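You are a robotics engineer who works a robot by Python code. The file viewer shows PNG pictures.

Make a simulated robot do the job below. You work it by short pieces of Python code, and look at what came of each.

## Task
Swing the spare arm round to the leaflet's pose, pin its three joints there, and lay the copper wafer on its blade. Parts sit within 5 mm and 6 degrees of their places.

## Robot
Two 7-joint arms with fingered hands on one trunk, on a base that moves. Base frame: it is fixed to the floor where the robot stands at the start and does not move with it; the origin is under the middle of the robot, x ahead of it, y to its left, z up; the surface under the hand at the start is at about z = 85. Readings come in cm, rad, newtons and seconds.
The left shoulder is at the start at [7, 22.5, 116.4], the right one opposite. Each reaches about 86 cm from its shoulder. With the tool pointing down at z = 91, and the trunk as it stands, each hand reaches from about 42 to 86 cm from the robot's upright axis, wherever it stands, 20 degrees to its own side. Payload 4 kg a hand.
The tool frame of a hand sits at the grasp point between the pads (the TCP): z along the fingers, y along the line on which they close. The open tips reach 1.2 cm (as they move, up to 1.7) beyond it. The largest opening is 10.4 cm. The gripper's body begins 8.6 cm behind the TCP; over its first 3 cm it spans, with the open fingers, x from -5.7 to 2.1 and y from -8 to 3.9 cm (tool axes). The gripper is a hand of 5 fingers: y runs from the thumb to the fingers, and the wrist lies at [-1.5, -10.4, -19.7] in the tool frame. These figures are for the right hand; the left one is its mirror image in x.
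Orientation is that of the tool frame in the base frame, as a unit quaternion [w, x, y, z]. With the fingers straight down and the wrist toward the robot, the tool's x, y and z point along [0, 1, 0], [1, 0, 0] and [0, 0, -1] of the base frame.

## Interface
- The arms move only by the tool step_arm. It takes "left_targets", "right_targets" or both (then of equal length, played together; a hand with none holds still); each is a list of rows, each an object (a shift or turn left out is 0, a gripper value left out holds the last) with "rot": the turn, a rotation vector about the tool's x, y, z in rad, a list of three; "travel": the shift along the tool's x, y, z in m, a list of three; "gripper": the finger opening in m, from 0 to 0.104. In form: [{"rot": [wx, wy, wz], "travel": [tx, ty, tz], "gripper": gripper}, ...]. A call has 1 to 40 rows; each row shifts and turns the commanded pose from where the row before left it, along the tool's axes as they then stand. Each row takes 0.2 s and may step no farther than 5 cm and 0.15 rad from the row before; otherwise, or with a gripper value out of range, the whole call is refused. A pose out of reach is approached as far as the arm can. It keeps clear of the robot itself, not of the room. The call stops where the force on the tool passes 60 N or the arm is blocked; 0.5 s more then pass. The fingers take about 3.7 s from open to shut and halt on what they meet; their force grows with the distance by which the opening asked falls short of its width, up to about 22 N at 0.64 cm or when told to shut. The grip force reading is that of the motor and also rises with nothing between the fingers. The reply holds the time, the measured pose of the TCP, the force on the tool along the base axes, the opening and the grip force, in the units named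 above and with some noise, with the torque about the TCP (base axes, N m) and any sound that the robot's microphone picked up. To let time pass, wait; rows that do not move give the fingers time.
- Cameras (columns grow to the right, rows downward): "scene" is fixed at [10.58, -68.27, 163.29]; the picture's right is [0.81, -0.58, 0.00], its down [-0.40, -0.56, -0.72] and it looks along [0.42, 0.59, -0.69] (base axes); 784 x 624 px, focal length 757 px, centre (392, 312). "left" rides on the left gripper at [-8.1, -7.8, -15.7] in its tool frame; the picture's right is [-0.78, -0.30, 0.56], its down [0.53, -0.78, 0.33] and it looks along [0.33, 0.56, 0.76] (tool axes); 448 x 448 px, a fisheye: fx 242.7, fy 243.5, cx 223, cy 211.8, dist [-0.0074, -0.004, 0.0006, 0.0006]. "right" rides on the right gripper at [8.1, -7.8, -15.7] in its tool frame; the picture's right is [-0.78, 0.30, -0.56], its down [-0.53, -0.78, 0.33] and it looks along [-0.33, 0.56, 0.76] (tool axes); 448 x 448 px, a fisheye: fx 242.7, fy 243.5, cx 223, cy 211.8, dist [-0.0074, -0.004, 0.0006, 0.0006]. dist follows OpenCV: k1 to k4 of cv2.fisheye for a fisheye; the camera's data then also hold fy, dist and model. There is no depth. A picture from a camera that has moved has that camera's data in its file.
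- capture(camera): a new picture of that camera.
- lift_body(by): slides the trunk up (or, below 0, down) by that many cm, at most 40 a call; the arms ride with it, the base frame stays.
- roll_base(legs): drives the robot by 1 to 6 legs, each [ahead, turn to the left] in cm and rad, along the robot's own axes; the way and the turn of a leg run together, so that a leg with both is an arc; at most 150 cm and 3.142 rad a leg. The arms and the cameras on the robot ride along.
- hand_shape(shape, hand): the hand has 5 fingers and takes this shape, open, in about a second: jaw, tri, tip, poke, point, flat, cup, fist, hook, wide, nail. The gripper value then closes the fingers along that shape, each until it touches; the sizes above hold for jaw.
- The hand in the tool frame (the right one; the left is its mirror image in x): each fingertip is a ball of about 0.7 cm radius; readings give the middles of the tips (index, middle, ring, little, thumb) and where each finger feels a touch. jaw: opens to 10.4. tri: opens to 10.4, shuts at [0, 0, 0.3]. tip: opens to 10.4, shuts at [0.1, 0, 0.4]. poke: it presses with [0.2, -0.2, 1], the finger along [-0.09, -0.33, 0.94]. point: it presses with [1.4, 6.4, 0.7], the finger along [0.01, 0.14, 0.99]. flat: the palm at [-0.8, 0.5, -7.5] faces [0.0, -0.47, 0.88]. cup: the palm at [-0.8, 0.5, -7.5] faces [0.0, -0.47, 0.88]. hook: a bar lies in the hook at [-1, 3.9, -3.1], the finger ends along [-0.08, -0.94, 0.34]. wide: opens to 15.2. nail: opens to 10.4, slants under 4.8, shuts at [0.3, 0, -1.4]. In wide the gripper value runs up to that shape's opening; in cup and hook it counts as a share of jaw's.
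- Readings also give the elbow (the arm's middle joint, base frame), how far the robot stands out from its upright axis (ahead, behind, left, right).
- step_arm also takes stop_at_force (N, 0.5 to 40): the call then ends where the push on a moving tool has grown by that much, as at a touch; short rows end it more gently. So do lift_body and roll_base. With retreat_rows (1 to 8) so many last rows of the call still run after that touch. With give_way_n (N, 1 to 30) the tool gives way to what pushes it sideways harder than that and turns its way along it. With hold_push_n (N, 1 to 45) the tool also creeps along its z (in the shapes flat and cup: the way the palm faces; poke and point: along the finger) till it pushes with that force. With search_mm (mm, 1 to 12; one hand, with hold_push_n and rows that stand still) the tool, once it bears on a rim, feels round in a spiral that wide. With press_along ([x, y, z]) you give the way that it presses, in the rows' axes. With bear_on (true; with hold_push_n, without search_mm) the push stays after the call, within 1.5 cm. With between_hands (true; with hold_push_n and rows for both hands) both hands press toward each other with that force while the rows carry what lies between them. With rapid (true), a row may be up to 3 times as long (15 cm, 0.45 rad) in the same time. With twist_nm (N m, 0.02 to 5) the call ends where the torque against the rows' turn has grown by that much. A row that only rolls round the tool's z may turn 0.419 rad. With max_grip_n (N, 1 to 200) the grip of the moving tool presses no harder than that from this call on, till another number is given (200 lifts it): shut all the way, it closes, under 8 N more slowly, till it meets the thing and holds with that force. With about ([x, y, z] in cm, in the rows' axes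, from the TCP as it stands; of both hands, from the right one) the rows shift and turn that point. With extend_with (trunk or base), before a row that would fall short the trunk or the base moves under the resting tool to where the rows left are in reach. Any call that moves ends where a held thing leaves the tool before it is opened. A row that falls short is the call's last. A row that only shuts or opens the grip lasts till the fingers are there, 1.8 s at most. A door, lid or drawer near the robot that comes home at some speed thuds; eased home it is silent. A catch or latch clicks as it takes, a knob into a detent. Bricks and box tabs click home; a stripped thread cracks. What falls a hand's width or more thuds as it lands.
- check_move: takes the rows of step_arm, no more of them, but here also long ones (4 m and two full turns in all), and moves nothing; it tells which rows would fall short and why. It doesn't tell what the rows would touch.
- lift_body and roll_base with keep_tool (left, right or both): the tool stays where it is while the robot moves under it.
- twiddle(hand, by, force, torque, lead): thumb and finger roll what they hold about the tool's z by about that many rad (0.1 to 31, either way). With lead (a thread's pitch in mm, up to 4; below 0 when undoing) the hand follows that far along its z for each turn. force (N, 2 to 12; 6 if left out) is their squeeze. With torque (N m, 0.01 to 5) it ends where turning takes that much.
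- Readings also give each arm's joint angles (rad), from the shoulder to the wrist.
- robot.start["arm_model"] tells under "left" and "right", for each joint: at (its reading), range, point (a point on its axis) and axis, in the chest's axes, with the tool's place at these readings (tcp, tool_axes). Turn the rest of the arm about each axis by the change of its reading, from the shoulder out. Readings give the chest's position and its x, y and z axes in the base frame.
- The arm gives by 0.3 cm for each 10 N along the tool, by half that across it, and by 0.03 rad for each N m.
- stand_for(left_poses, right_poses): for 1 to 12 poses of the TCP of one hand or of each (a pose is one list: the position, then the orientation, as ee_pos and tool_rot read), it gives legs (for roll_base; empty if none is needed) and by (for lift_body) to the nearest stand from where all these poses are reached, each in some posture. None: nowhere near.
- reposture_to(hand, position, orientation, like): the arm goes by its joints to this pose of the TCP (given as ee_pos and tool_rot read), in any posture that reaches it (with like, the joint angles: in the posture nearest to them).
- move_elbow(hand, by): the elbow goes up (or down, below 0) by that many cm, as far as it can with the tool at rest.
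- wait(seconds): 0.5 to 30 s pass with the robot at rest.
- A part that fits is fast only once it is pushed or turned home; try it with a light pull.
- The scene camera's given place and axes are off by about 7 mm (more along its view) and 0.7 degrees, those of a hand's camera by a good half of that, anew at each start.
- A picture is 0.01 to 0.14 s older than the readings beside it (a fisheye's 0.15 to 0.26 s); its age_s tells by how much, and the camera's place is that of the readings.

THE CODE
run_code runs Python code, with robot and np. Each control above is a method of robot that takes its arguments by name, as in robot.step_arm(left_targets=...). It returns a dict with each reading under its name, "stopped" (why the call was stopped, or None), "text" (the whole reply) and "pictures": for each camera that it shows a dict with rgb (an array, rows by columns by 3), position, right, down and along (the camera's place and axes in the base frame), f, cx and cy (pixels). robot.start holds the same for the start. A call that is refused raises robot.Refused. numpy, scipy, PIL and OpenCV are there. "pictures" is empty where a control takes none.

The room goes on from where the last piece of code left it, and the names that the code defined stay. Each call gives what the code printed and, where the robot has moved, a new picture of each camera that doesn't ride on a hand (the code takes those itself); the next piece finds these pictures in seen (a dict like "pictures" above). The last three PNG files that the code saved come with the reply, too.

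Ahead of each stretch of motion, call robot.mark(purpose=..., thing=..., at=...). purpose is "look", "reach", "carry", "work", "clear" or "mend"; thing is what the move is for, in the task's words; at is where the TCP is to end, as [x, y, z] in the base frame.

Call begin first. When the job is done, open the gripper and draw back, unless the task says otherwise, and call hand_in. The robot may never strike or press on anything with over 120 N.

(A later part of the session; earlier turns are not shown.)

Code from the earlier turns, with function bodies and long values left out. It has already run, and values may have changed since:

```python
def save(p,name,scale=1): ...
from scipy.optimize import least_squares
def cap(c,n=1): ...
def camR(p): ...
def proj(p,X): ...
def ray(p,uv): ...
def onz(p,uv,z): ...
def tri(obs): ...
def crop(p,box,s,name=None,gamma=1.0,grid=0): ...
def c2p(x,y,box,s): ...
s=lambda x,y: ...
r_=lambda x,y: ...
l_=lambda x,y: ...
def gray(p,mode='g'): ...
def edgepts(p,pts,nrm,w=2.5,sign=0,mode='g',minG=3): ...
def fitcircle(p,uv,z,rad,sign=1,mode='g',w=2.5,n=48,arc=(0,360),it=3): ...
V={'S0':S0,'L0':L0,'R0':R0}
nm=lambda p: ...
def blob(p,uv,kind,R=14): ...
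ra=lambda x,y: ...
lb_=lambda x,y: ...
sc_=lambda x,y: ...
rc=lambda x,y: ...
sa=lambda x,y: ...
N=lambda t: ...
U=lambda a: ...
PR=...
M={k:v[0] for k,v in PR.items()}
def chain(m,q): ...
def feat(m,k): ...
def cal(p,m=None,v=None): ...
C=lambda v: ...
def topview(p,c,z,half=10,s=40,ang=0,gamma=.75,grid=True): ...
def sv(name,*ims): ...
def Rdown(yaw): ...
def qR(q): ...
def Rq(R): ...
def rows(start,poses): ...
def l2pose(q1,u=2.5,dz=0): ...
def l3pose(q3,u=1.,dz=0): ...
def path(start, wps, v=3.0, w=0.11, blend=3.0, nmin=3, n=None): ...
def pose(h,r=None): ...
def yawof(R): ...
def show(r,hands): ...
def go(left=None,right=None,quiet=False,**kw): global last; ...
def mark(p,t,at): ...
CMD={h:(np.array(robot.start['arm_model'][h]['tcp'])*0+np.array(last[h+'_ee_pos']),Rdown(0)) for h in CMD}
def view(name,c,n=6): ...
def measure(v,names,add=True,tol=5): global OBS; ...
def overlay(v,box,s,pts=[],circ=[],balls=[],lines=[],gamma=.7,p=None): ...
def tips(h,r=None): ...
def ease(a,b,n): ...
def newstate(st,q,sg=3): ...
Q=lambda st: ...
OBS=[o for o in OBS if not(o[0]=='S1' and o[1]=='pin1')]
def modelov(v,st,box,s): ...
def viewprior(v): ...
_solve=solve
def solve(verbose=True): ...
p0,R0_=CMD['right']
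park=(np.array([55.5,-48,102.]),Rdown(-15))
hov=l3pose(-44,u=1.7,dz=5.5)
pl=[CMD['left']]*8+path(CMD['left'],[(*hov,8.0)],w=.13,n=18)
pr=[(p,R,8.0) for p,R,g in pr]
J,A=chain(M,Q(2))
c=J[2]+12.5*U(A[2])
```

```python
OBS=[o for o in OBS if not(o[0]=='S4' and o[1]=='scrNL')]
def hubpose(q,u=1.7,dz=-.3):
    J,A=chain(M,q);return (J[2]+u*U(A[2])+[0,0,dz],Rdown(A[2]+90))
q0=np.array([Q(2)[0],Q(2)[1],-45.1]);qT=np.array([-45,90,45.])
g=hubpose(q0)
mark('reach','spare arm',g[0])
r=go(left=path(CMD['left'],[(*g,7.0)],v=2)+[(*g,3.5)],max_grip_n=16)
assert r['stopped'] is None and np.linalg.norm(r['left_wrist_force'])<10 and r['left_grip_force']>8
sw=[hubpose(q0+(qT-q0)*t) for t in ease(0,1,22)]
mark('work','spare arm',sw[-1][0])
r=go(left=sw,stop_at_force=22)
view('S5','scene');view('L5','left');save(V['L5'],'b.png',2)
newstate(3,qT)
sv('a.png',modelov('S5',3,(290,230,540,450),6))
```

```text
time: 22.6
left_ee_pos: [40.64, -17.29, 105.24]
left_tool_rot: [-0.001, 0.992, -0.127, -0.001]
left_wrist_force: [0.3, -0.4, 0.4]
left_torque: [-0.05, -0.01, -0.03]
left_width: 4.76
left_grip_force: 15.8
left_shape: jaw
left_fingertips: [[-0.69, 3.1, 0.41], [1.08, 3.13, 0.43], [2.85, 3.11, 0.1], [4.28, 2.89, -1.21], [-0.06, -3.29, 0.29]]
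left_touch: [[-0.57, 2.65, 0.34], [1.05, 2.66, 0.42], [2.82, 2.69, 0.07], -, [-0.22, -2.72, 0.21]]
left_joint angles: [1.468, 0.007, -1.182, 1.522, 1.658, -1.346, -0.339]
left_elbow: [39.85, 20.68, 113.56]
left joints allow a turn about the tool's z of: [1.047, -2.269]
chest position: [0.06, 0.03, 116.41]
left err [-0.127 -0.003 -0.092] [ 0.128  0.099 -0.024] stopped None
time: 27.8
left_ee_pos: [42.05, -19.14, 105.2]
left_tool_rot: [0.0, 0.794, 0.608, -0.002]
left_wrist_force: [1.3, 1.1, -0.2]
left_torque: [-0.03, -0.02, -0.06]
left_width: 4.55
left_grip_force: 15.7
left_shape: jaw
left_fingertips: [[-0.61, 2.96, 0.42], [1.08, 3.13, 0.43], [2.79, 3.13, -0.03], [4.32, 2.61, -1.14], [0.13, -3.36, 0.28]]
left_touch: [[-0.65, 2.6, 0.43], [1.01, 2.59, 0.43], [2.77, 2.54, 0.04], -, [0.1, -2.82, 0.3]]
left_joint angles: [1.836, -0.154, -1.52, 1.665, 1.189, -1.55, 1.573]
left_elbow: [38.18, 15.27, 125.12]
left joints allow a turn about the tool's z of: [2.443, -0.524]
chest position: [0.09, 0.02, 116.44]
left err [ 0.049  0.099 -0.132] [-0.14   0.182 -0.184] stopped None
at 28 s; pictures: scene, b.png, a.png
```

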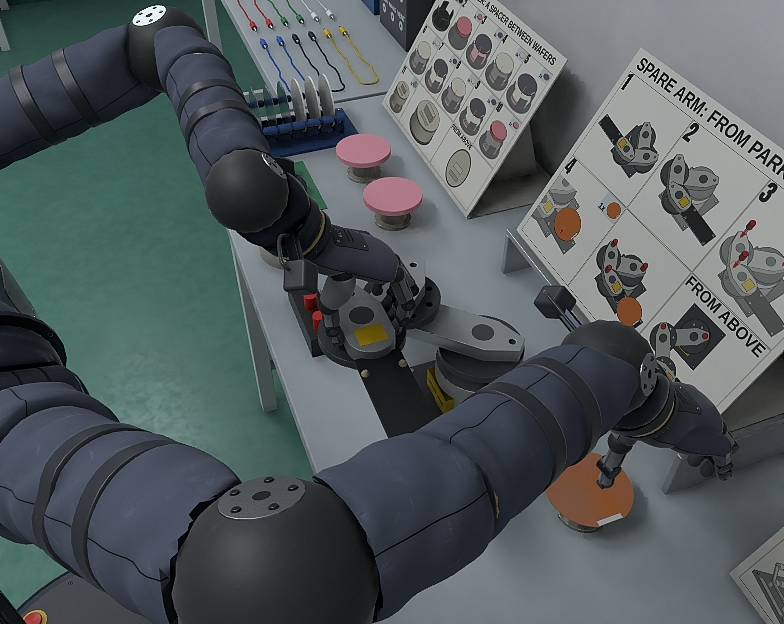

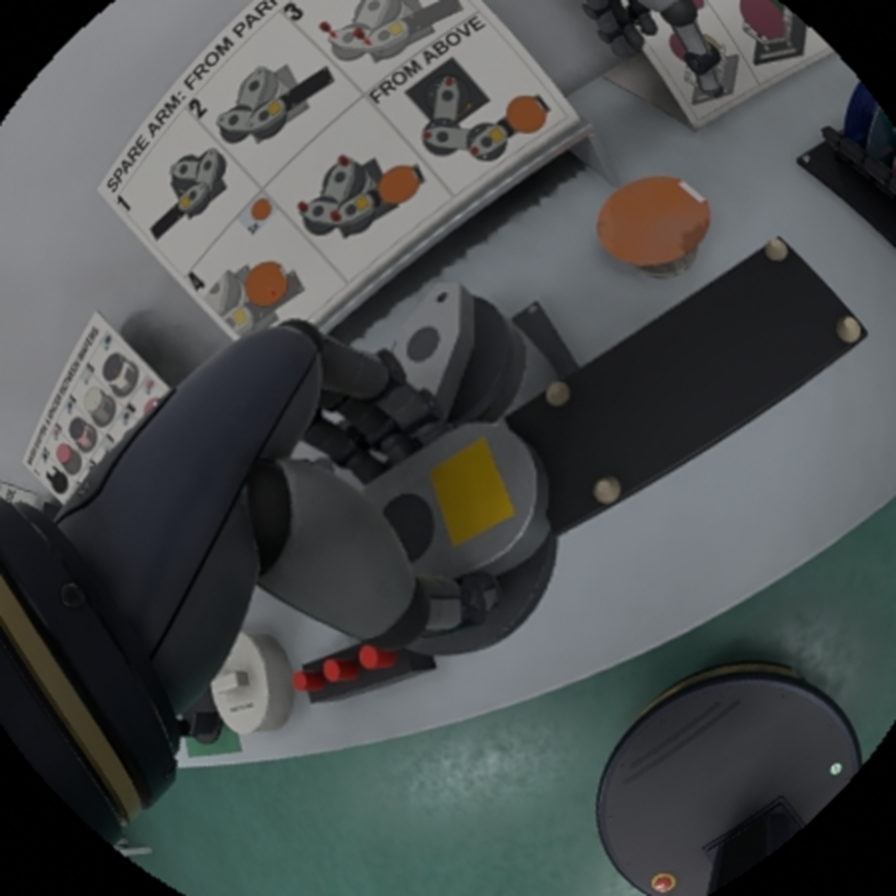

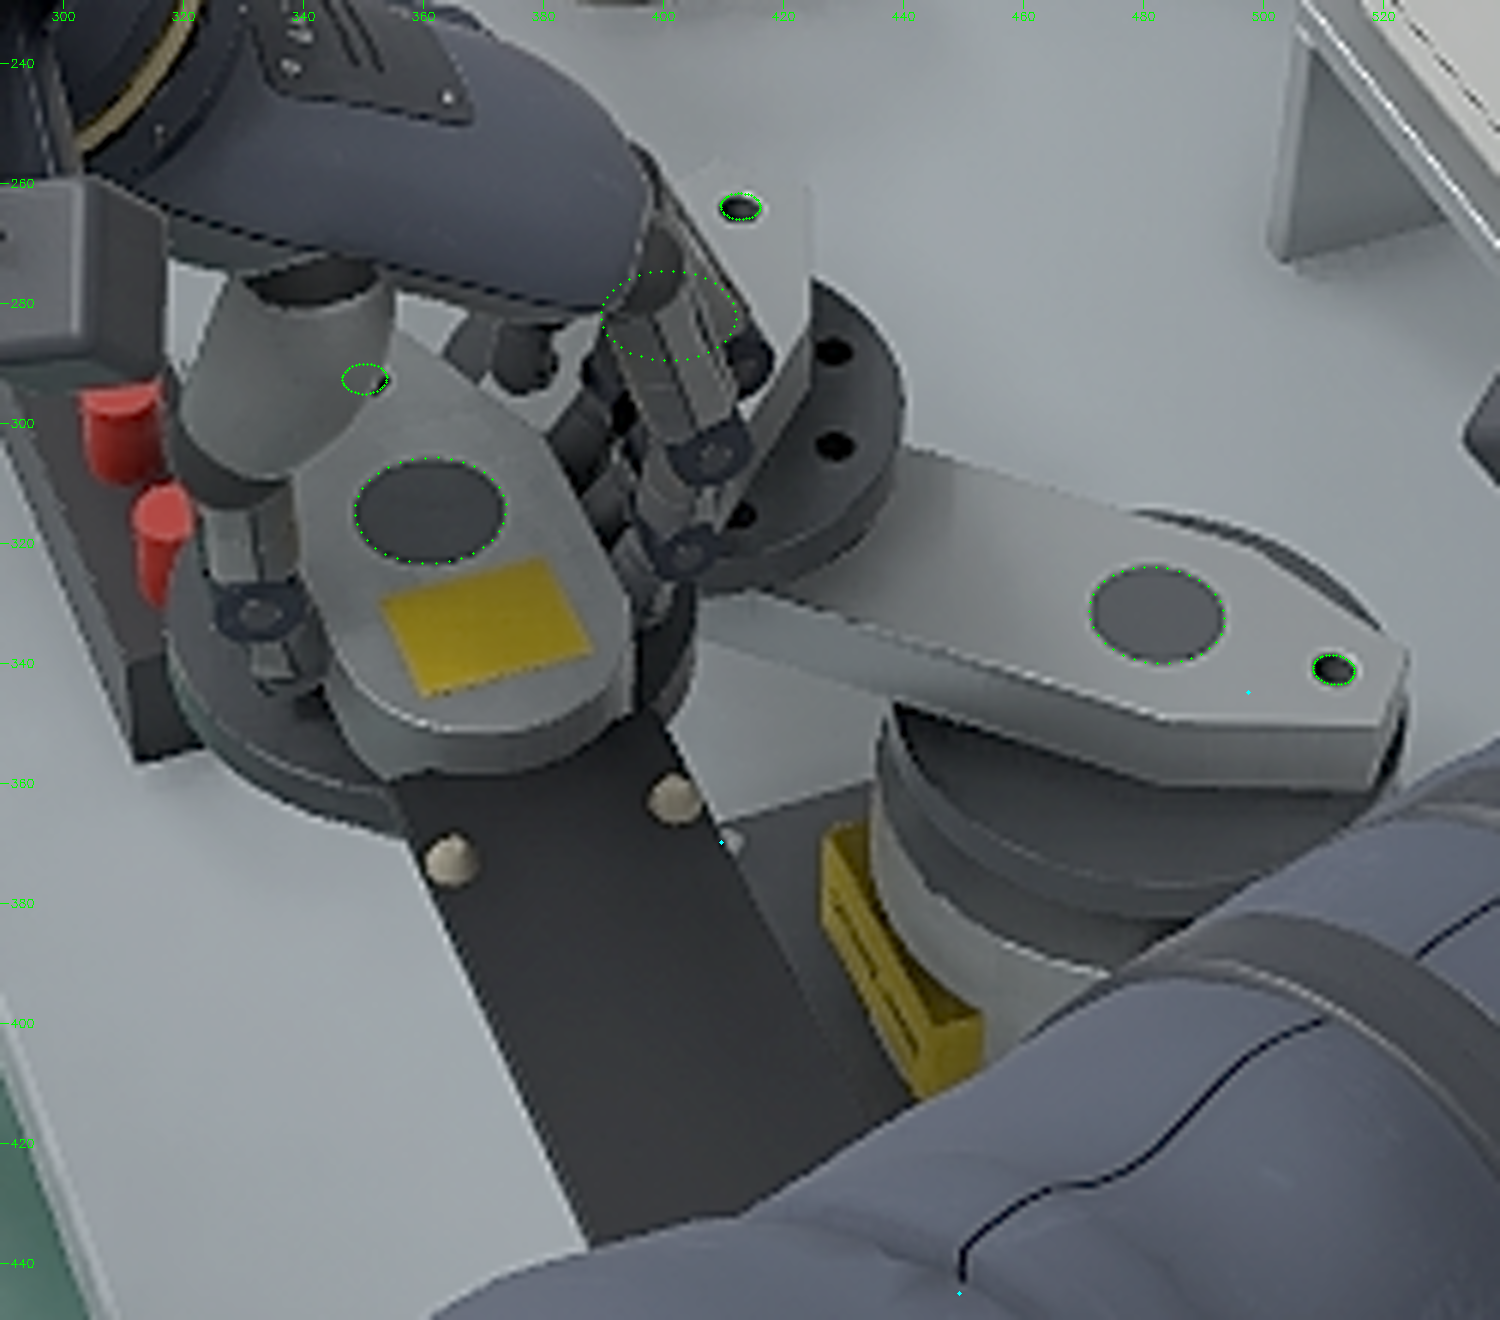

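```python
measure('S5',['J1@3','h1@3','h2@3','J3@3','yel@3','d2_45@3','d2_0@3'])
measure('L5',['J1@3','h1@3','yel@3','o1','o4','o5','ly1','ly2','ly3','ly5','ly6','waf','scrFR'],tol=8)
solve()
def bladeang(v,st,u0=8.5,u1=16.5):
    p=C(v);J,A=chain(M,Q(st));z=J[2][2]-1.2;out=[]
    for sd in (1,-1):
        us=np.linspace(u0,u1,40);X=np.array([J[2]+u*U(A[2])+sd*2.55*U(A[2]+90) for u in us]);X[:,2]=z
        q=proj(p,X);n=proj(p,X+.05*sd*U(A[2]+90))-q;n/=np.linalg.norm(n,axis=1)[:,None]
        e,ok=edgepts(p,q,n,5,1);Y=np.array([onz(p,u,z) for u in e[ok]])-J[2]
        uu,ww=Y@U(A[2]),Y@U(A[2]+90)
        f=least_squares(lambda x:x[0]*(uu-12.5)+x[1]-ww,[0,sd*2.5],loss='soft_l1',f_scale=.02)
        out.append((np.degrees(f.x[0]),f.x[1]))
    out=np.array(out);print(v,'a3',A[2],'slopes,offsets',out.ravel(),'-> a3 by offset',A[2]+np.degrees(out[:,1].mean()/12.5),'by slope',A[2]+out[:,0].mean())
bladeang('L5',3);bladeang('S5',3,8.5,14);bladeang('R1',0);bladeang('R2',0)
print([o for o in OBS if o[1][:2]=='J3' and o[0][0]=='S'])
```

```text
J1@3 [ 0.  -0.1]; h1@3 [-0. -0.]; h2@3 [-0.2  0.6]; J3@3 [-0.2  0.3]; yel@3 [-0.5  0.9]; d2_45@3 [-0.5  0.1]; d2_0@3 [-0.   0.2]; 
J1@3 [ 0.3 -0.1]; h1@3 [0.5 0. ]; yel@3 [3.5 1.9]; o1 [ 0.2 -0.4]; o4 [ 0.1 -0.3]; o5 [ 0.3 -0.3]; ly1 [ 0.1 -0.3]; ly2 [ 0.3 -0.2]; ly3 [ 0.4 -0.1]; ly5 [ 0.2 -0.3]; ly6 [ 0.4 -0.2]; waf [ 0.5 -0.3]; scrFR -; 
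cost 111.6 n 328
bx=57.48(0.06), by=-21.63(0.07), psi=165.04(0.15), L=11.01(0.02), rh=3.79(0.01), z1=97.24(0.25), dz=4.18(0.02), t=2.21(0.02), sw=6.71(0.02), sw2=6.72(0.03), zs=85.78(0.26), yel=3.09(0.02), pa=7.41(0.10), pw=2.07(0.05), pc=17.66(0.06), pw2=2.07(0.04), zp=-0.94(0.12), q1@0=44.97(0.08), q2@0=-89.97(0.07), q3@0=-45.03(0.08), scene_t0=-0.53(0.17), scene_r0=-0.45(0.08), scene_t1=-0.43(0.21), scene_r1=0.20(0.11), scene_t2=-0.47(0.22), scene_r2=-0.03(0.10), left_t0=0.19(0.15), left_r0=-0.63(0.11), left_t1=0.25(0.10), left_r1=0.12(0.10), left_t2=1.17(0.20), left_r2=-0.38(0.11), right_t0=0.04(0.14), right_r0=0.28(0.10), right_t1=-0.45(0.10), right_r1=0.00(0.09), right_t2=-0.86(0.20), right_r2=0.01(0.11), waf.x=56.66(0.09), waf.y=-42.10(0.08), waf.z=89.41(0.27), pin2.x=47.01(0.08), pin2.y=2.96(0.07), pin2.z=90.72(0.27), pin1.x=48.18(0.08), pin1.y=7.28(0.09), pin1.z=90.85(0.28), q1@1=-44.39(0.19), q2@1=89.52(0.38), q3@1=-43.52(0.71), pin3.x=45.83(0.07), pin3.y=-1.39(0.07), pin3.z=90.73(0.27), q1@2=-44.56(0.18), q2@2=90.09(0.23), q3@2=-45.63(0.83), q1@3=-44.61(0.14), q2@3=89.66(0.15), q3@3=42.88(0.83)
L5 a3 252.97383278037682 slopes,offsets [ 1.112  2.874  1.427 -2.375] -> a3 by offset 254.1181059630601 by slope 254.24309482180158
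S5 a3 252.97383278037682 slopes,offsets [ 1.882  2.942  1.467 -2.303] -> a3 by offset 254.43888645977265 by slope 254.64791542490914
R1 a3 75.00292485742807 slopes,offsets [ 0.921  2.532 -0.056 -2.6  ] -> a3 by offset 74.84555028989091 by slope 75.43567389104244
R2 a3 75.00292485742807 slopes,offsets [ 0.091  2.613 -0.036 -2.606] -> a3 by offset 75.01892748153412 by slope 75.030353224699
[('S0', 'J3@0', array([361.264, 314.43 ]), 0.15), ('S5', 'J3@3', array([361.085, 314.807]), 0.15)]
at 28 s; pictures: none, as the robot has not moved
```

```python
t=hubpose([-45.6,90.6,45.9])
mark('work','spare arm',t[0])
r=go(left=path(CMD['left'],[t],n=2))
view('S6','scene');view('L6','left')
newstate(4,[-44.8,89.8,45])
OBS=[(v,k,uv,3. if k[:3]=='yel' and v[0]!='S' else sg) for v,k,uv,sg in OBS]
measure('S6',['J1@4','h1@4','h2@4','J3@4','yel@4','d2_45@4','d2_0@4'])
measure('L6',['J1@4','h1@4','o1','o4','o5','ly1','ly2','ly3','ly5','ly6','waf'],tol=8)
solve(False);print(Q(4),M['psi']+Q(4)[:2].sum())
bladeang('L6',4);bladeang('S6',4,8.5,14)
```

```text
time: 29.0
left_ee_pos: [42.13, -19.22, 105.24]
left_tool_rot: [0.0, 0.788, 0.616, -0.002]
left_wrist_force: [-1.3, -0.5, -0.9]
left_torque: [-0.03, 0.02, -0.01]
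left_width: 4.52
left_grip_force: 16.0
left_shape: jaw
left_fingertips: [[-0.61, 2.96, 0.42], [1.08, 3.13, 0.43], [2.79, 3.13, -0.03], [4.32, 2.61, -1.14], [0.04, -3.3, 0.34]]
left_touch: [[-0.56, 2.54, 0.4], [1.12, 2.57, 0.45], [2.77, 2.49, -0.03], -, [0.04, -2.8, 0.28]]
left_joint angles: [1.836, -0.157, -1.522, 1.66, 1.189, -1.559, 1.587]
left_elbow: [38.2, 15.37, 124.99]
left joints allow a turn about the tool's z of: [2.443, -0.524]
chest position: [0.06, 0.0, 116.45]
left err [ 0.004 -0.021 -0.064] [-0.141  0.181  0.092] stopped None
J1@4 [ 0.  -0.1]; h1@4 [-0.   0.1]; h2@4 [-0.1  0.4]; J3@4 [-0.1  0.1]; yel@4 [0.5 0.3]; d2_45@4 [-0.4  0. ]; d2_0@4 [0.1 0.1]; 
J1@4 [-0.9 -0.2]; h1@4 [-0.8  0.1]; o1 [-0.7  0.1]; o4 [-0.8  0. ]; o5 [-0.9 -0. ]; ly1 [-0.6  0.1]; ly2 [-0.8  0.2]; ly3 [-0.9  0.2]; ly5 [-0.8  0. ]; ly6 [-0.9  0. ]; waf [-0.8 -0.3]; 
[-44.664  89.677  45.879] 210.06990946939146
L6 a3 255.94853665743753 slopes,offsets [ 0.44   2.643  0.509 -2.616] -> a3 by offset 256.0105673363946 by slope 256.4232147351646
S6 a3 255.94853665743753 slopes,offsets [ 0.121  2.682  0.367 -2.523] -> a3 by offset 256.31140963312055 by slope 256.19234201463286
at 29 s; pictures: scene
```

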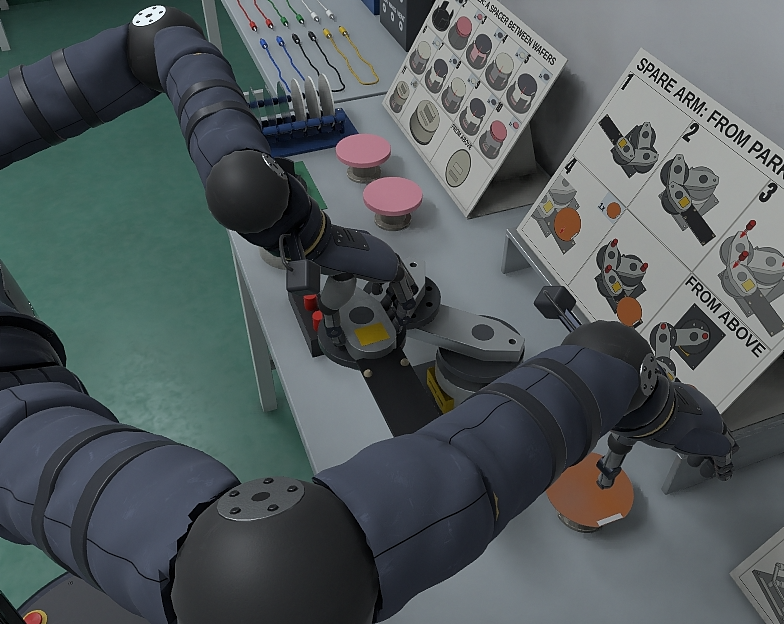

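```python
t=hubpose([-45.3,90.3,45.25])
r=go(left=path(CMD['left'],[t],n=2),quiet=True);print(r['left_wrist_force'],r['left_torque'])
view('S7','scene');view('L7','left')
newstate(5,[-44.7,89.7,45])
measure('S7',['J1@5','h1@5','h2@5','J3@5','yel@5','d2_45@5','d2_0@5'])
measure('L7',['J1@5','h1@5','o1','o4','o5','ly1','ly2','ly3','ly5','ly6','waf'],tol=8)
solve(False);print(Q(5),M['psi']+Q(5)[:2].sum())
bladeang('L7',5);bladeang('S7',5,8.5,14)
```

```text
left err [ 0.082  0.025 -0.075] [-0.14   0.181  0.313] stopped None
[-1.0, -1.8, -1.9] [-0.06, -0.02, 0.03]
J1@5 [ 0.  -0.1]; h1@5 [-0.   0.1]; h2@5 [-0.   0.3]; J3@5 [ 0. -0.]; yel@5 [0.6 0.1]; d2_45@5 [-0.3 -0.1]; d2_0@5 [0.1 0.1]; 
J1@5 [ 0.5 -0.2]; h1@5 [0.7 0.1]; o1 [ 1.1 -0.9]; o4 [ 0.9 -1. ]; o5 [ 1.1 -0.5]; ly1 [ 1.2 -1.1]; ly2 [ 1.3 -0.8]; ly3 [ 1.5 -0.5]; ly5 [ 1.1 -0.6]; ly6 [ 1.3 -0.2]; waf [1.1 0.3]; 
[-44.656  89.668  46.019] 210.02760256501946
L7 a3 256.04669937710315 slopes,offsets [ 0.56   2.63   0.468 -2.616] -> a3 by offset 256.0789269894196 by slope 256.56072619196664
S7 a3 256.04669937710315 slopes,offsets [ 1.938  2.795  0.572 -2.499] -> a3 by offset 256.7262012792547 by slope 257.30186144984975
at 30 s; pictures: scene
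```

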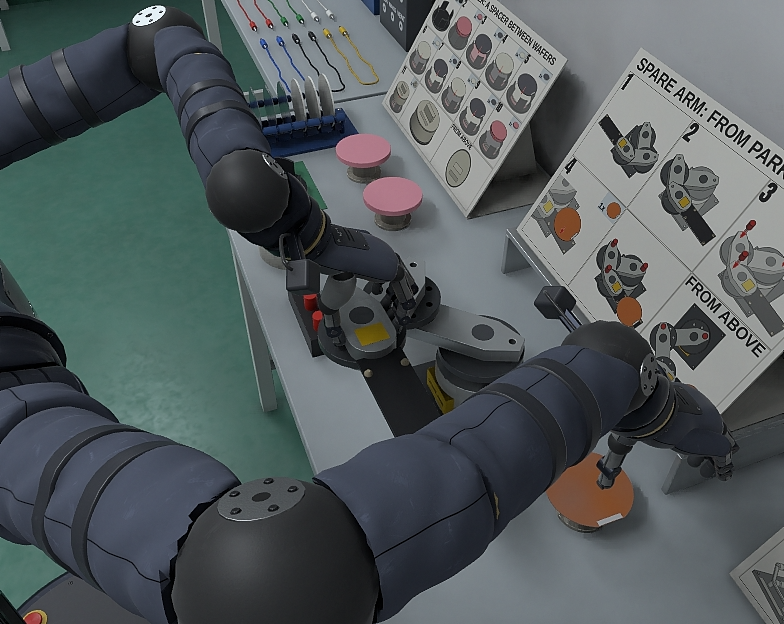

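```python
t=hubpose([-45.3,90.3,44.15])
r=go(left=path(CMD['left'],[t],n=2),quiet=True);print(r['left_wrist_force'],r['left_torque'])
view('S8','scene');view('L8','left')
OBS=[o for o in OBS if o[0] not in('S6','L6','S7','L7')]
for k in list(PR):
    if k.endswith('@4') or k.split('_')[0] in('L6','L7'): PR.pop(k)
newstate(5,[-44.7,89.7,45])
measure('S8',['J1@5','h1@5','h2@5','J3@5','yel@5','d2_45@5','d2_0@5'])
measure('L8',['J1@5','h1@5','o1','o4','o5','ly1','ly2','ly3','ly5','ly6','waf'],tol=8)
solve(False);print(Q(5),M['psi']+Q(5)[:2].sum())
bladeang('L8',5);bladeang('S8',5,8.5,14)
```

```text
left err [ 0.083  0.028 -0.067] [ 0.091  0.069 -0.105] stopped None
[-0.5, -1.3, -2.3] [0.01, -0.04, 0.06]
J1@5 [ 0.  -0.1]; h1@5 [-0.   0.1]; h2@5 [0.  0.3]; J3@5 [-0. -0.]; yel@5 [0.4 0. ]; d2_45@5 [-0.4 -0.1]; d2_0@5 [0.1 0.1]; 
J1@5 [ 0.6 -0.4]; h1@5 [ 1.  -0.2]; o1 [ 1.4 -1.5]; o4 [ 1.  -1.6]; o5 [ 1.5 -0.9]; ly1 [ 1.4 -1.9]; ly2 [ 1.8 -1.4]; ly3 [ 2.3 -0.9]; ly5 [ 1.4 -1. ]; ly6 [ 1.8 -0.4]; waf [1.6 0.6]; 
[-44.654  89.649  45.87 ] 209.9537175514183
L8 a3 255.82336207370724 slopes,offsets [ 0.509  2.637  0.534 -2.606] -> a3 by offset 255.89309235321355 by slope 256.34468965936367
S8 a3 255.82336207370724 slopes,offsets [-0.198  2.669  0.455 -2.516] -> a3 by offset 256.1730517701194 by slope 255.95197593012406
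at 30 s; pictures: scene
```

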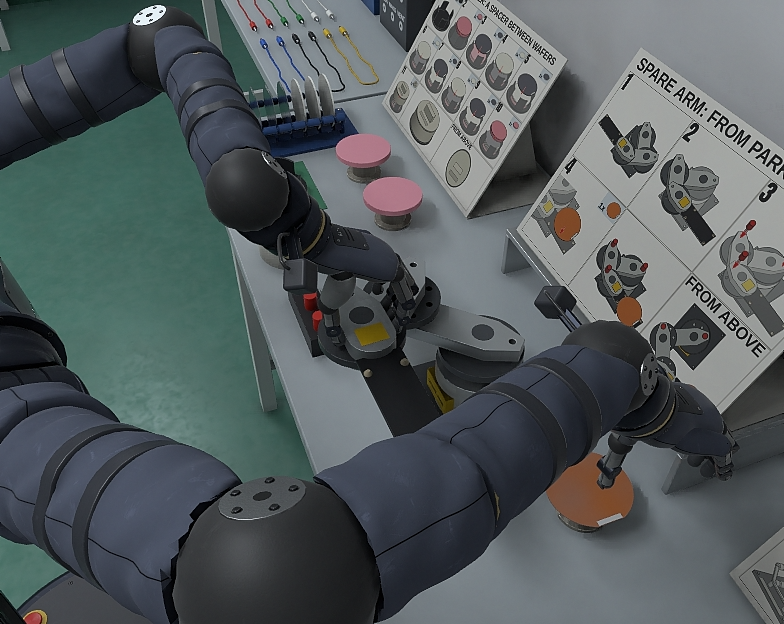

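```python
def dropviews(*vs):
    global OBS
    OBS=[o for o in OBS if o[0] not in vs]
    for k in list(PR):
        if k.split('_')[0] in vs: PR.pop(k)
t=hubpose([-45.3,90.3,43.25])
r=go(left=path(CMD['left'],[t],n=2),quiet=True);print(r['left_wrist_force'],r['left_torque'])
view('S9','scene');view('L9','left');dropviews('S8','L8')
newstate(5,[-44.7,89.7,45])
measure('S9',['J1@5','h1@5','h2@5','J3@5','yel@5','d2_45@5','d2_0@5'])
measure('L9',['J1@5','h1@5','o1','o4','o5','ly1','ly2','ly3','ly5','ly6','waf'],tol=8)
solve(False);print(Q(5),M['psi']+Q(5)[:2].sum())
bladeang('L9',5);bladeang('S9',5,8.5,14)
pins=[feat(M,f'pin{i}') for i in (1,2,3)];holes=[feat(M,f'h{i}@5') for i in (1,2,3)];print(pins,holes)
for yaw in (-15,-30,-45):
  for pi,hi in ((2,0),(1,1),(0,2)):
    R=Rdown(yaw);ps=[(CMD['left'][0]+[0,0,6],R),(pins[pi]+[0,0,10],R),(pins[pi]+[0,0,-1],R),(pins[pi]+[0,0,20],R),(holes[hi]+[0,0,12],R),(holes[hi]+[0,0,1.5],R)]
    print(yaw,pi,hi,robot.check_move(left_targets=rows(CMD['left'],ps))['text'].split('\n')[0])
```

```text
left err [-0.09   0.055 -0.064] [-0.068  0.092  0.279] stopped None
[0.1, -0.3, -2.1] [-0.03, -0.05, 0.03]
J1@5 [ 0.  -0.1]; h1@5 [-0.   0.1]; h2@5 [0.  0.3]; J3@5 [-0.1 -0. ]; yel@5 [-0.4  0.3]; d2_45@5 [-0.4 -0.1]; d2_0@5 [0.1 0.1]; 
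J1@5 [-0.2  0. ]; h1@5 [ 0.2 -0. ]; o1 [-0.3 -0.5]; o4 [-0.4 -0.4]; o5 [-0.1 -0.5]; ly1 [-0.4 -0.6]; ly2 [-0.2 -0.6]; ly3 [ 0.  -0.6]; ly5 [-0.2 -0.4]; ly6 [ 0.1 -0.4]; waf [ 0.5 -0.3]; 
[-44.668  89.622  44.447] 209.9330983514807
L9 a3 254.3798355053993 slopes,offsets [ 0.64   2.662  0.658 -2.597] -> a3 by offset 254.52911556629425 by slope 255.02926385936277
S9 a3 254.3798355053993 slopes,offsets [-0.181  2.676  0.462 -2.524] -> a3 by offset 254.72729366579634 by slope 254.52021408855526
[array([48.176,  7.251, 90.909]), array([47.015,  2.94 , 90.765]), array([45.827, -1.406, 90.779])] [array([ 59.387, -24.906,  97.25 ]), array([ 55.203, -10.236, 101.44 ]), array([ 43.397, -13.97 , 105.63 ])]
-15 2 0 left hand would fall short: row 5, 6 (row 5: the arm would meet the robot's body; short by 2.1 cm and 0.0 rad; no clear posture reaches the last pose from here; it does with the base 10.0 cm ahead and 0.0 to the left; it does with the tool turned by [-0.07, -0.244, 0.0] rad about the base axes; with extend_with the robot looks for a place from which the rows are in reach)
-15 1 1 every row is in reach
-15 0 2 every row is in reach
-30 2 0 left hand would fall short: row 5 (row 5: the arm would meet the robot's body; short by 0.6 cm and 0.0 rad; another posture of the arm reaches the last pose; with extend_with the robot looks for a place from which the rows are in reach)
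-30 1 1 every row is in reach
-30 0 2 every row is in reach
-45 2 0 every row is in reach
-45 1 1 every row is in reach
-45 0 2 every row is in reach
at 31 s; pictures: scene
```

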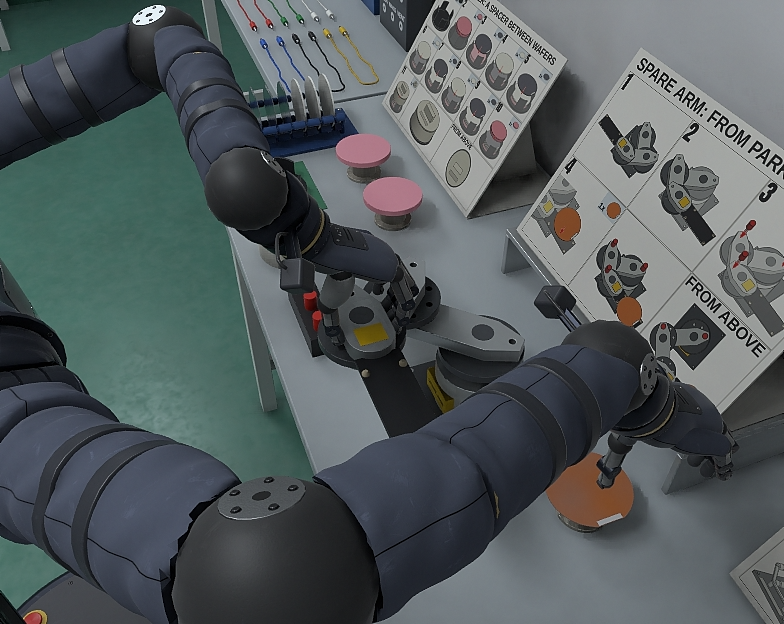

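```python
p0,R0_=CMD['left']
up=(p0+[1,3,7],Rdown(-20))
mark('clear','spare arm',up[0])
r=go(left=[(p0,R0_,7.4)]+path(CMD['left'],[(p0+[0,0,5],R0_,9.0),up],v=2.5),quiet=True)
mark('reach','pin',pins[0]+[0,0,-.8])
last=robot.hand_shape(shape='tri',hand='left');show(last,['left'])
RP=Rdown(-45)
r=go(left=path(CMD['left'],[(np.array([47.3,4,112.]),Rdown(-42),4.0),(pins[0]+[0,0,12],RP,4.0),(pins[0]+[0,0,3.5],RP,4.0)],v=3.2,blend=6))
view('S10','scene');view('L10','left');save(V['L10'],'b.png',2)
```

```text
left err [-0.06  -0.105  0.106] [0.   0.   0.05] stopped None
time: 34.5
left_ee_pos: [43.04, -16.1, 112.34]
left_tool_rot: [0.0, 0.819, 0.574, 0.0]
left_wrist_force: [0.0, -0.3, 0.6]
left_torque: [0.02, 0.01, 0.01]
left_width: 9.72
left_grip_force: 0.0
left_shape: tri
left_fingertips: [[-0.87, 5.71, 0.31], [0.83, 5.93, 0.38], [2.45, -0.63, -5.23], [3.6, -0.91, -5.4], [0.0, -5.85, 0.24]]
left_joint angles: [2.019, -0.023, -1.494, 1.681, 1.388, -1.464, 1.408]
left_elbow: [36.78, 19.88, 131.21]
chest position: [0.06, 0.03, 116.55]
time: 38.6
left_ee_pos: [48.12, 7.29, 94.45]
left_tool_rot: [0.0, 0.923, 0.385, 0.0]
left_wrist_force: [0.6, -0.6, -0.5]
left_torque: [0.02, -0.01, 0.0]
left_width: 3.9
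left_grip_force: 0.0
left_shape: tri
left_fingertips: [[-0.89, 2.72, 0.41], [0.77, 2.69, 0.42], [2.48, -0.68, -5.53], [3.58, -0.78, -6.2], [0.0, -2.84, 0.32]]
left_joint angles: [1.527, 0.806, -1.593, 2.094, 1.159, -0.986, 0.621]
left_elbow: [31.49, 44.95, 115.4]
left joints allow a turn about the tool's z of: [3.491, -2.443]
chest position: [0.06, 0.04, 116.5]
left err [-0.056  0.039  0.041] [0.    0.    0.284] stopped None
at 39 s; pictures: scene, b.png
```

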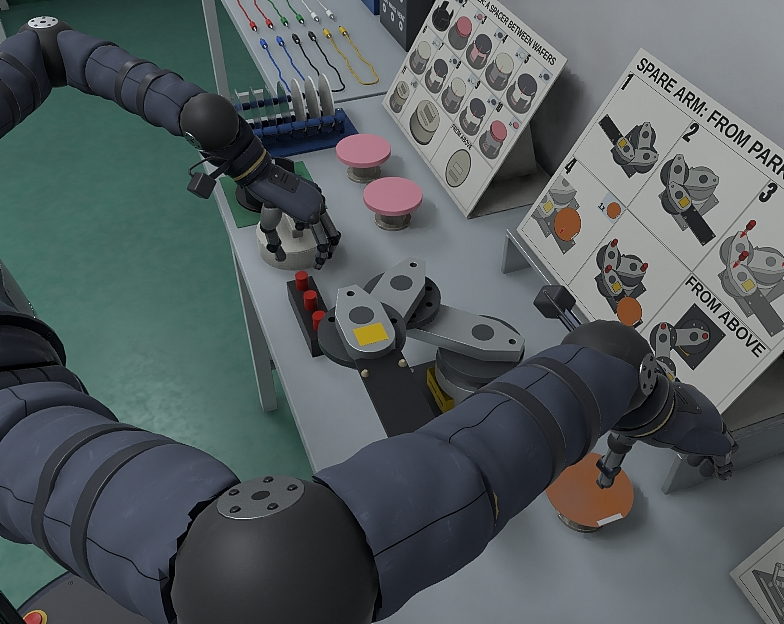

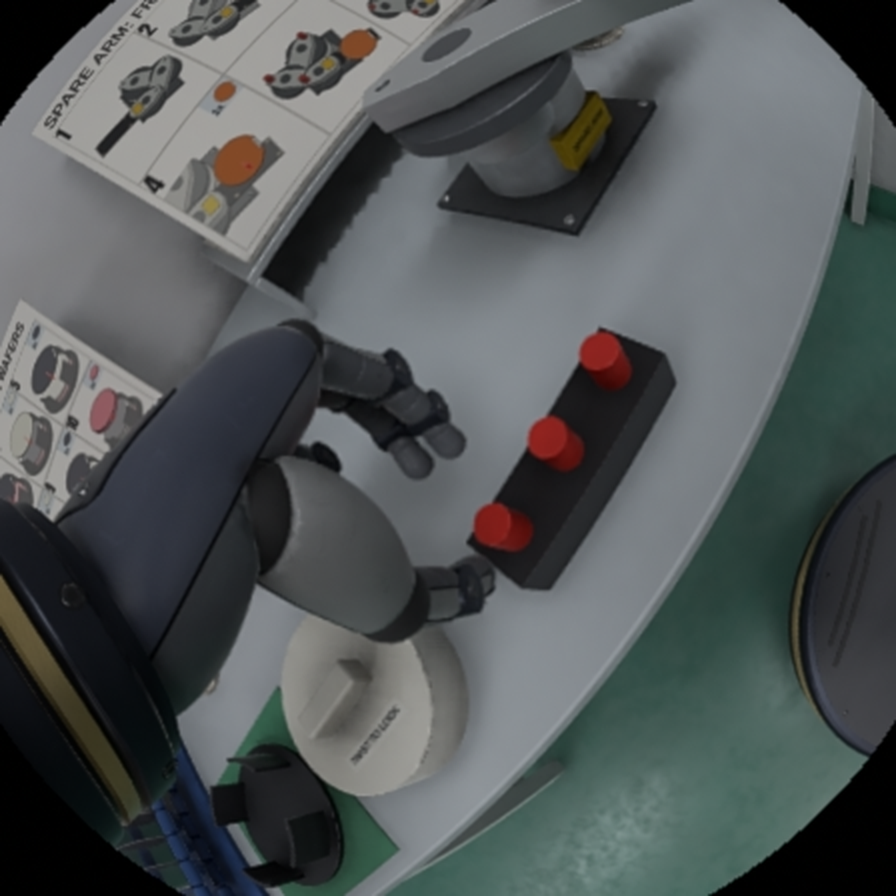

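```python
def gray(p,mode='g'):
    a=p['rgb'].astype(float)
    if mode=='g': return a.mean(2)
    if mode=='rb': return a[...,0]-a[...,2]
    if mode=='r': return np.minimum(a[...,0],(a[...,0]-a[...,1])*1.5)
    if mode=='red': return np.clip(a[...,0]-a[...,1],0,200)
dropviews('L5','S5','L9','S9')
for k in list(PR):
    if k.endswith('@3'): PR.pop(k)
newstate(5,[-44.7,89.7,44.7])
measure('S10',['J1@5','h1@5','h2@5','J2@5','J3@5','h3@5','yel@5','d2_45@5','d2_0@5','d3_0@5','pin1','pin2','pin3'])
measure('L10',['pin1','pin2','pin3','o1','o4','o5','ly1','ly2','ly4','ly5','scrNL','scrNR','scrFL'],tol=8)
OBS=[o for o in OBS if not(o[0] in('S0','S1','S3') and o[1][:3]=='pin')]
EXTRA=[lambda m:np.array([m['pin1.z']-m['pin2.z'],m['pin3.z']-m['pin2.z']])/.02]
solve();bladeang('S10',5,8.5,14)
pins=[feat(M,f'pin{i}') for i in (1,2,3)];holes=[feat(M,f'h{i}@5') for i in (1,2,3)];print(pins,holes)
cs=[(p-[0,0,d],.95) for p in pins for d in (0,2.6)]
sv('a.png',overlay('L10',(200,150,350,320),6,circ=cs,balls=[(t,.7) for t in tips('left')]),overlay('S10',(260,245,345,330),12,circ=cs,balls=[(t,.7) for t in tips('left')]))
sv('b.png',modelov('S10',5,(290,230,540,450),6))
```

```text
J1@5 [ 0.  -0.1]; h1@5 [-0.   0.1]; h2@5 [0.  0.3]; J2@5 [0. 0.]; J3@5 [-0.1 -0.1]; h3@5 [-0.2  0.2]; yel@5 [-0.3 -0. ]; d2_45@5 [-0.4 -0.1]; d2_0@5 [0.1 0. ]; d3_0@5 -; pin1 [0.  0.7]; pin2 [-0.1 -0. ]; pin3 [-0.4 -0.1]; 
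pin1 [ 0.8 -0.6]; pin2 [ 0.1 -1.2]; pin3 [-0.  -1.1]; o1 [-0.1 -0.2]; o4 [-0.2 -0.4]; o5 [-0.4 -0.2]; ly1 [-0.  -0.1]; ly2 [-0.2  0. ]; ly4 [-0.1 -0.5]; ly5 [-0.3 -0.3]; scrNL [-0.6 -0.4]; scrNR [-0.5 -0.6]; scrFL [ 0.4 -0.5]; 
cost 104.7 n 334
bx=57.47(0.06), by=-21.61(0.07), psi=165.05(0.15), L=11.00(0.02), rh=3.79(0.01), z1=97.28(0.25), dz=4.19(0.02), t=2.21(0.02), sw=6.70(0.02), sw2=6.71(0.02), zs=85.82(0.26), yel=3.10(0.03), pa=7.39(0.10), pw=2.07(0.05), pc=17.63(0.06), pw2=2.07(0.04), zp=-0.93(0.12), q1@0=44.98(0.08), q2@0=-89.97(0.07), q3@0=-45.03(0.08), scene_t0=-0.50(0.17), scene_r0=-0.46(0.07), scene_t1=-0.49(0.21), scene_r1=0.18(0.11), scene_t2=-0.43(0.22), scene_r2=-0.02(0.10), left_t0=0.23(0.15), left_r0=-0.62(0.11), left_t1=0.29(0.11), left_r1=0.07(0.11), left_t2=1.14(0.20), left_r2=-0.40(0.12), right_t0=0.04(0.14), right_r0=0.28(0.11), right_t1=-0.47(0.10), right_r1=-0.01(0.09), right_t2=-0.87(0.20), right_r2=-0.01(0.11), waf.x=56.67(0.09), waf.y=-42.06(0.08), waf.z=89.43(0.27), pin2.x=46.99(0.07), pin2.y=2.94(0.06), pin2.z=90.79(0.26), pin1.x=48.15(0.08), pin1.y=7.27(0.07), pin1.z=90.79(0.26), q1@1=-44.38(0.19), q2@1=89.65(0.38), q3@1=-44.46(2.35), pin3.x=45.79(0.06), pin3.y=-1.40(0.06), pin3.z=90.80(0.26), q1@2=-44.55(0.19), q2@2=90.07(0.23), q3@2=-44.87(1.37), q1@5=-44.67(0.13), q2@5=89.60(0.13), q3@5=44.86(0.47)
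S10 a3 254.8361545583614 slopes,offsets [-1.495  2.471 -0.186 -2.688] -> a3 by offset 254.33806240480553 by slope 253.99573987953363
[array([48.149,  7.271, 90.79 ]), array([46.986,  2.936, 90.793]), array([45.793, -1.397, 90.8  ])] [array([ 59.39 , -24.879,  97.276]), array([ 55.192, -10.224, 101.462]), array([ 43.37 , -13.957, 105.648])]
at 39 s; pictures: a.png, b.png
```

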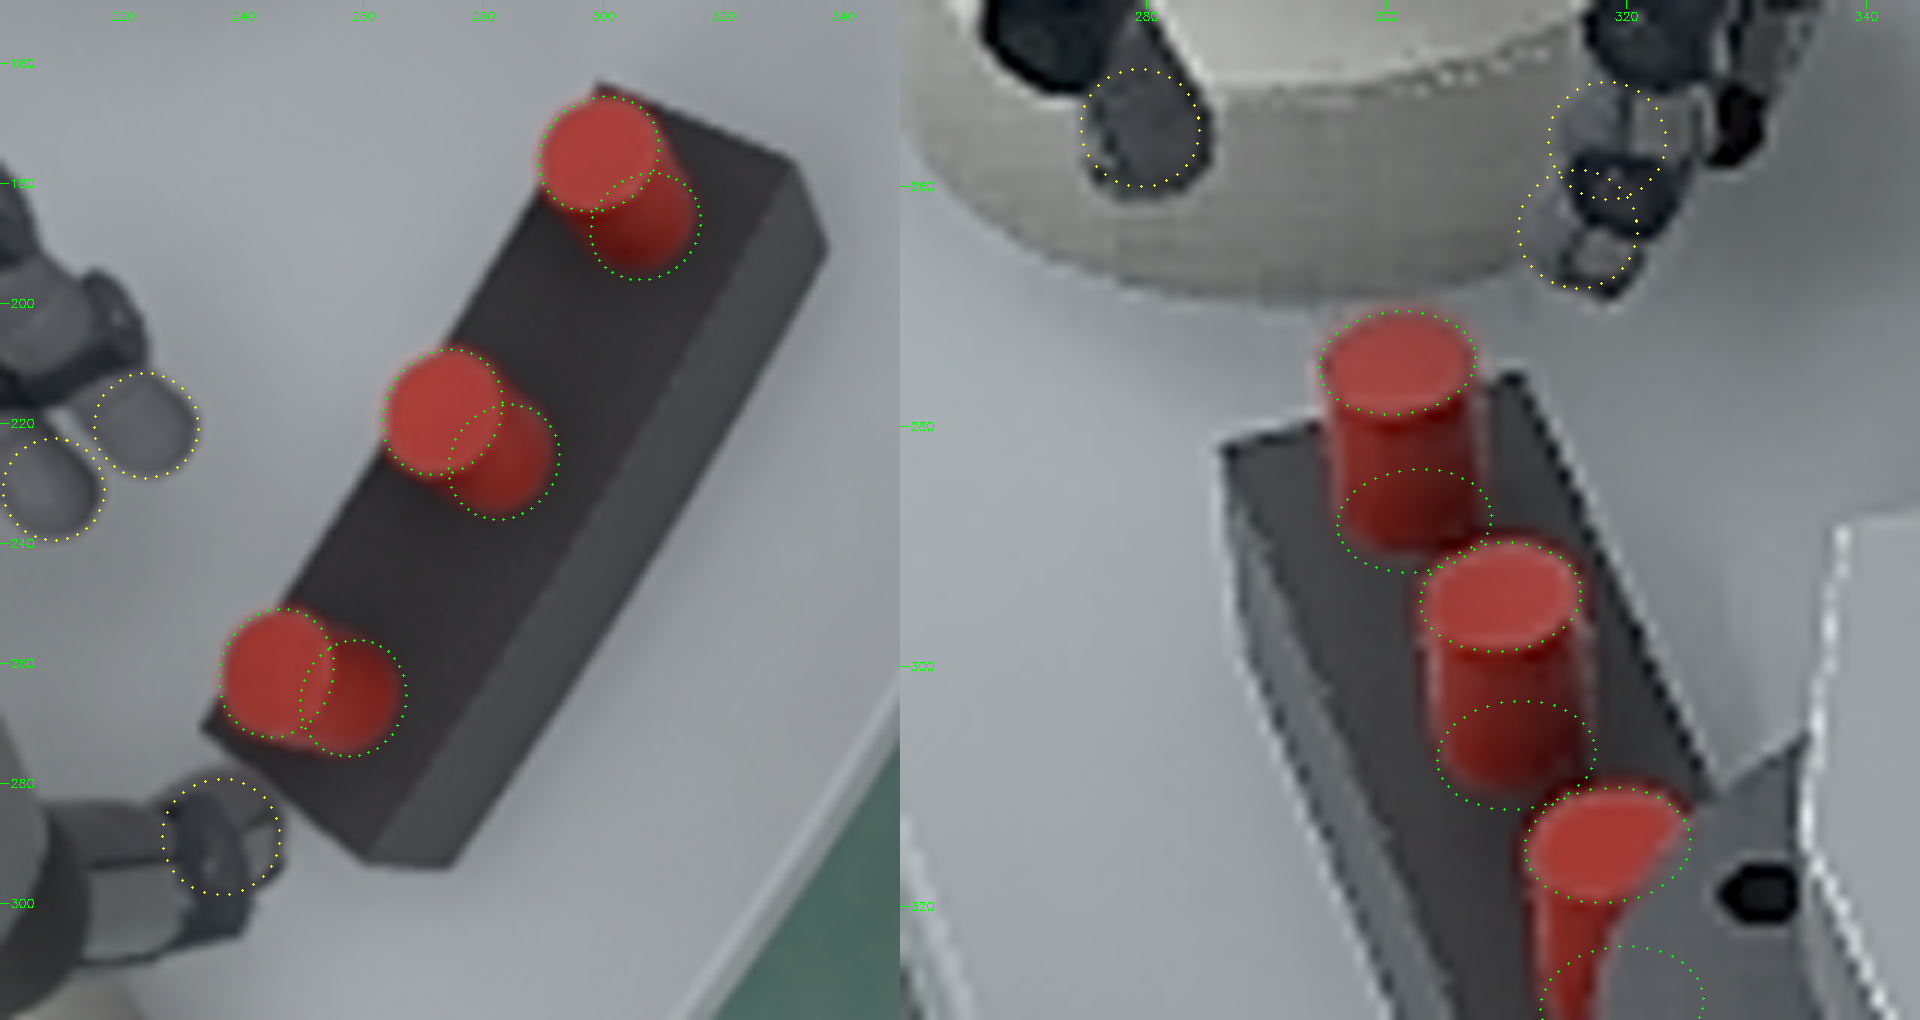

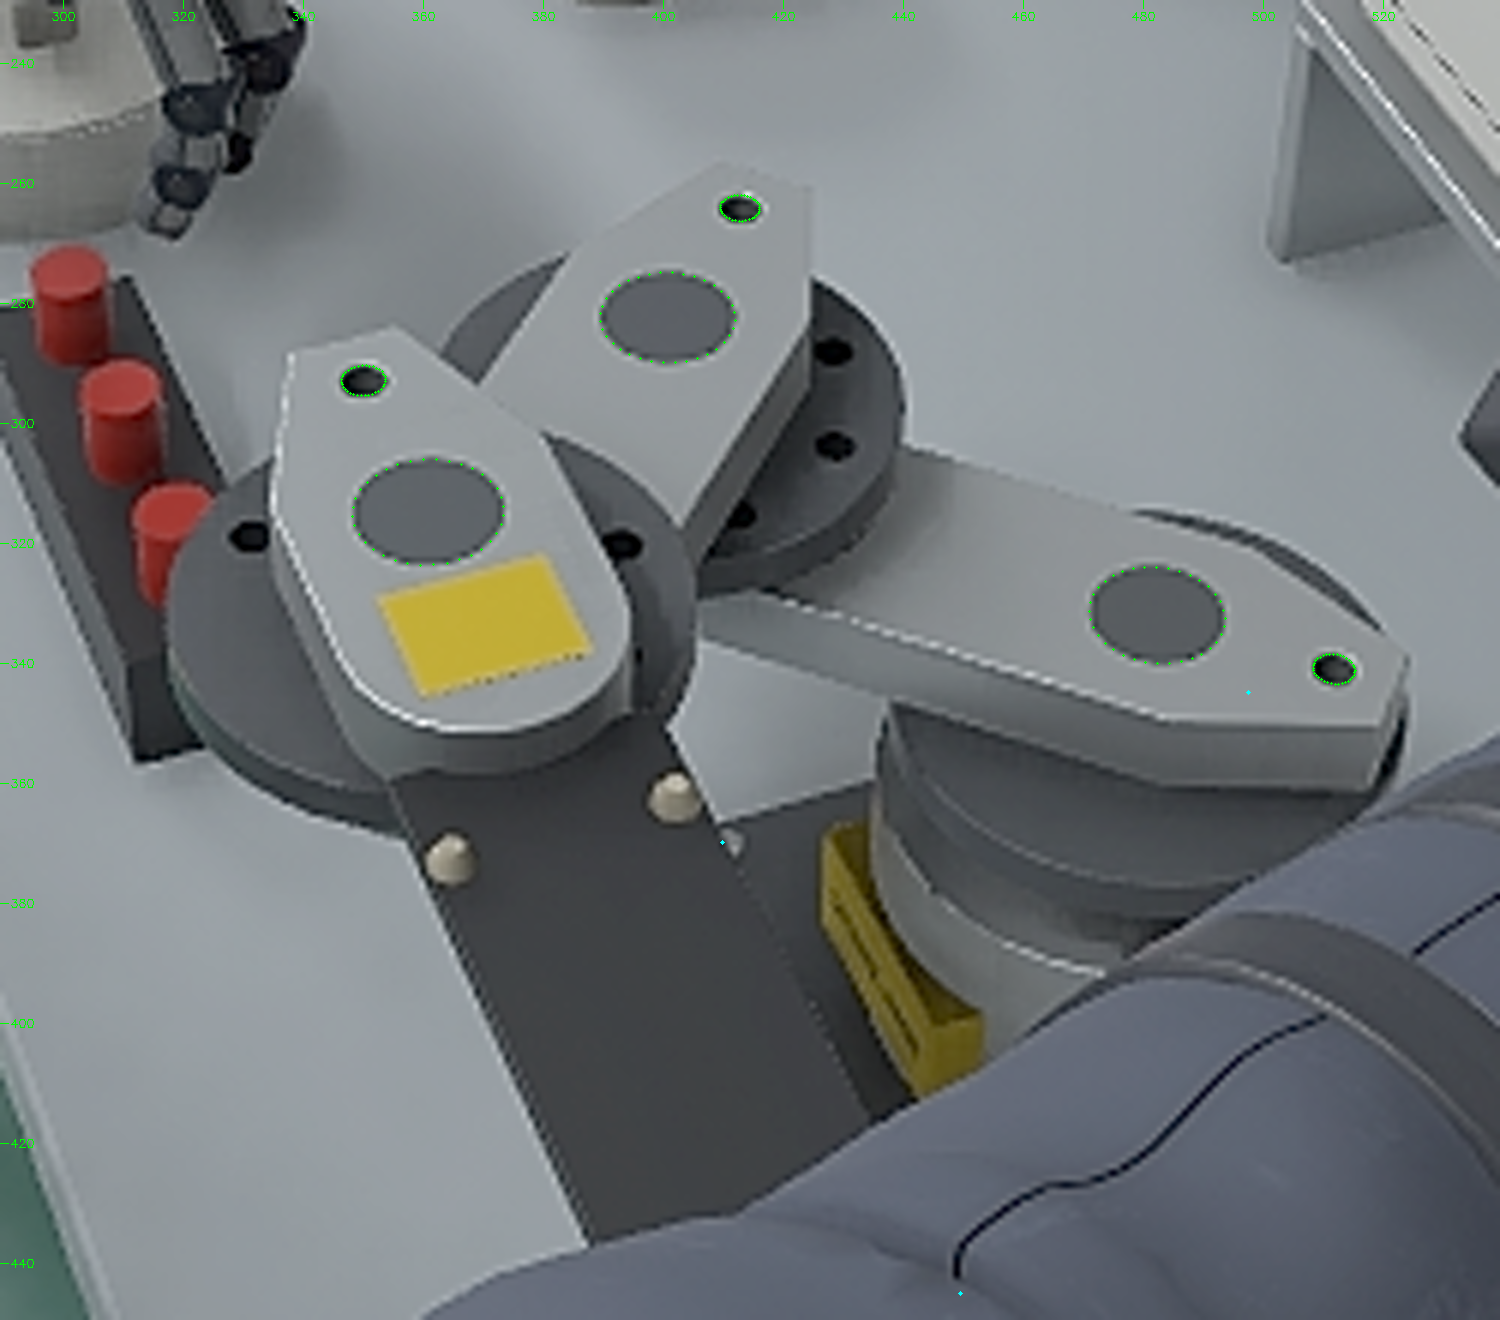

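```python
GOFF=RP.apply([0.03,-.07,0])+[0,0,-.7]
g=(pins[0]+GOFF,RP)
r=go(left=path(CMD['left'],[(*g,3.2)],v=2)+[(*g,0.)],max_grip_n=10)
view('S11','scene');view('L11','left')
cs=[(pins[0]-[0,0,d],.95) for d in (0,2.4)]
sv('a.png',overlay('L11',(170,180,290,320),7,circ=cs),overlay('S11',(265,245,335,315),14,circ=cs))
```

```text
time: 41.6
left_ee_pos: [48.08, 7.34, 90.11]
left_tool_rot: [0.0, 0.923, 0.385, 0.0]
left_wrist_force: [0.2, 0.0, -0.3]
left_torque: [-0.02, -0.02, 0.03]
left_width: 1.25
left_grip_force: 9.9
left_shape: tri
left_fingertips: [[-0.92, 1.12, 0.43], [0.93, 1.2, 0.33], [2.53, -0.69, -5.98], [3.63, -0.79, -6.65], [0.01, -1.48, 0.2]]
left_touch: [[-0.63, 0.66, 0.39], [0.58, 0.78, 0.27], -, -, [0.02, -0.84, 0.37]]
left_joint angles: [1.431, 0.801, -1.628, 2.077, 1.037, -0.932, 0.644]
left_elbow: [31.06, 44.84, 112.71]
left joints allow a turn about the tool's z of: [3.491, -2.269]
chest position: [0.06, 0.03, 116.5]
left err [-0.041 -0.002  0.02 ] [0.    0.    0.284] stopped None
at 42 s; pictures: scene, a.png
```

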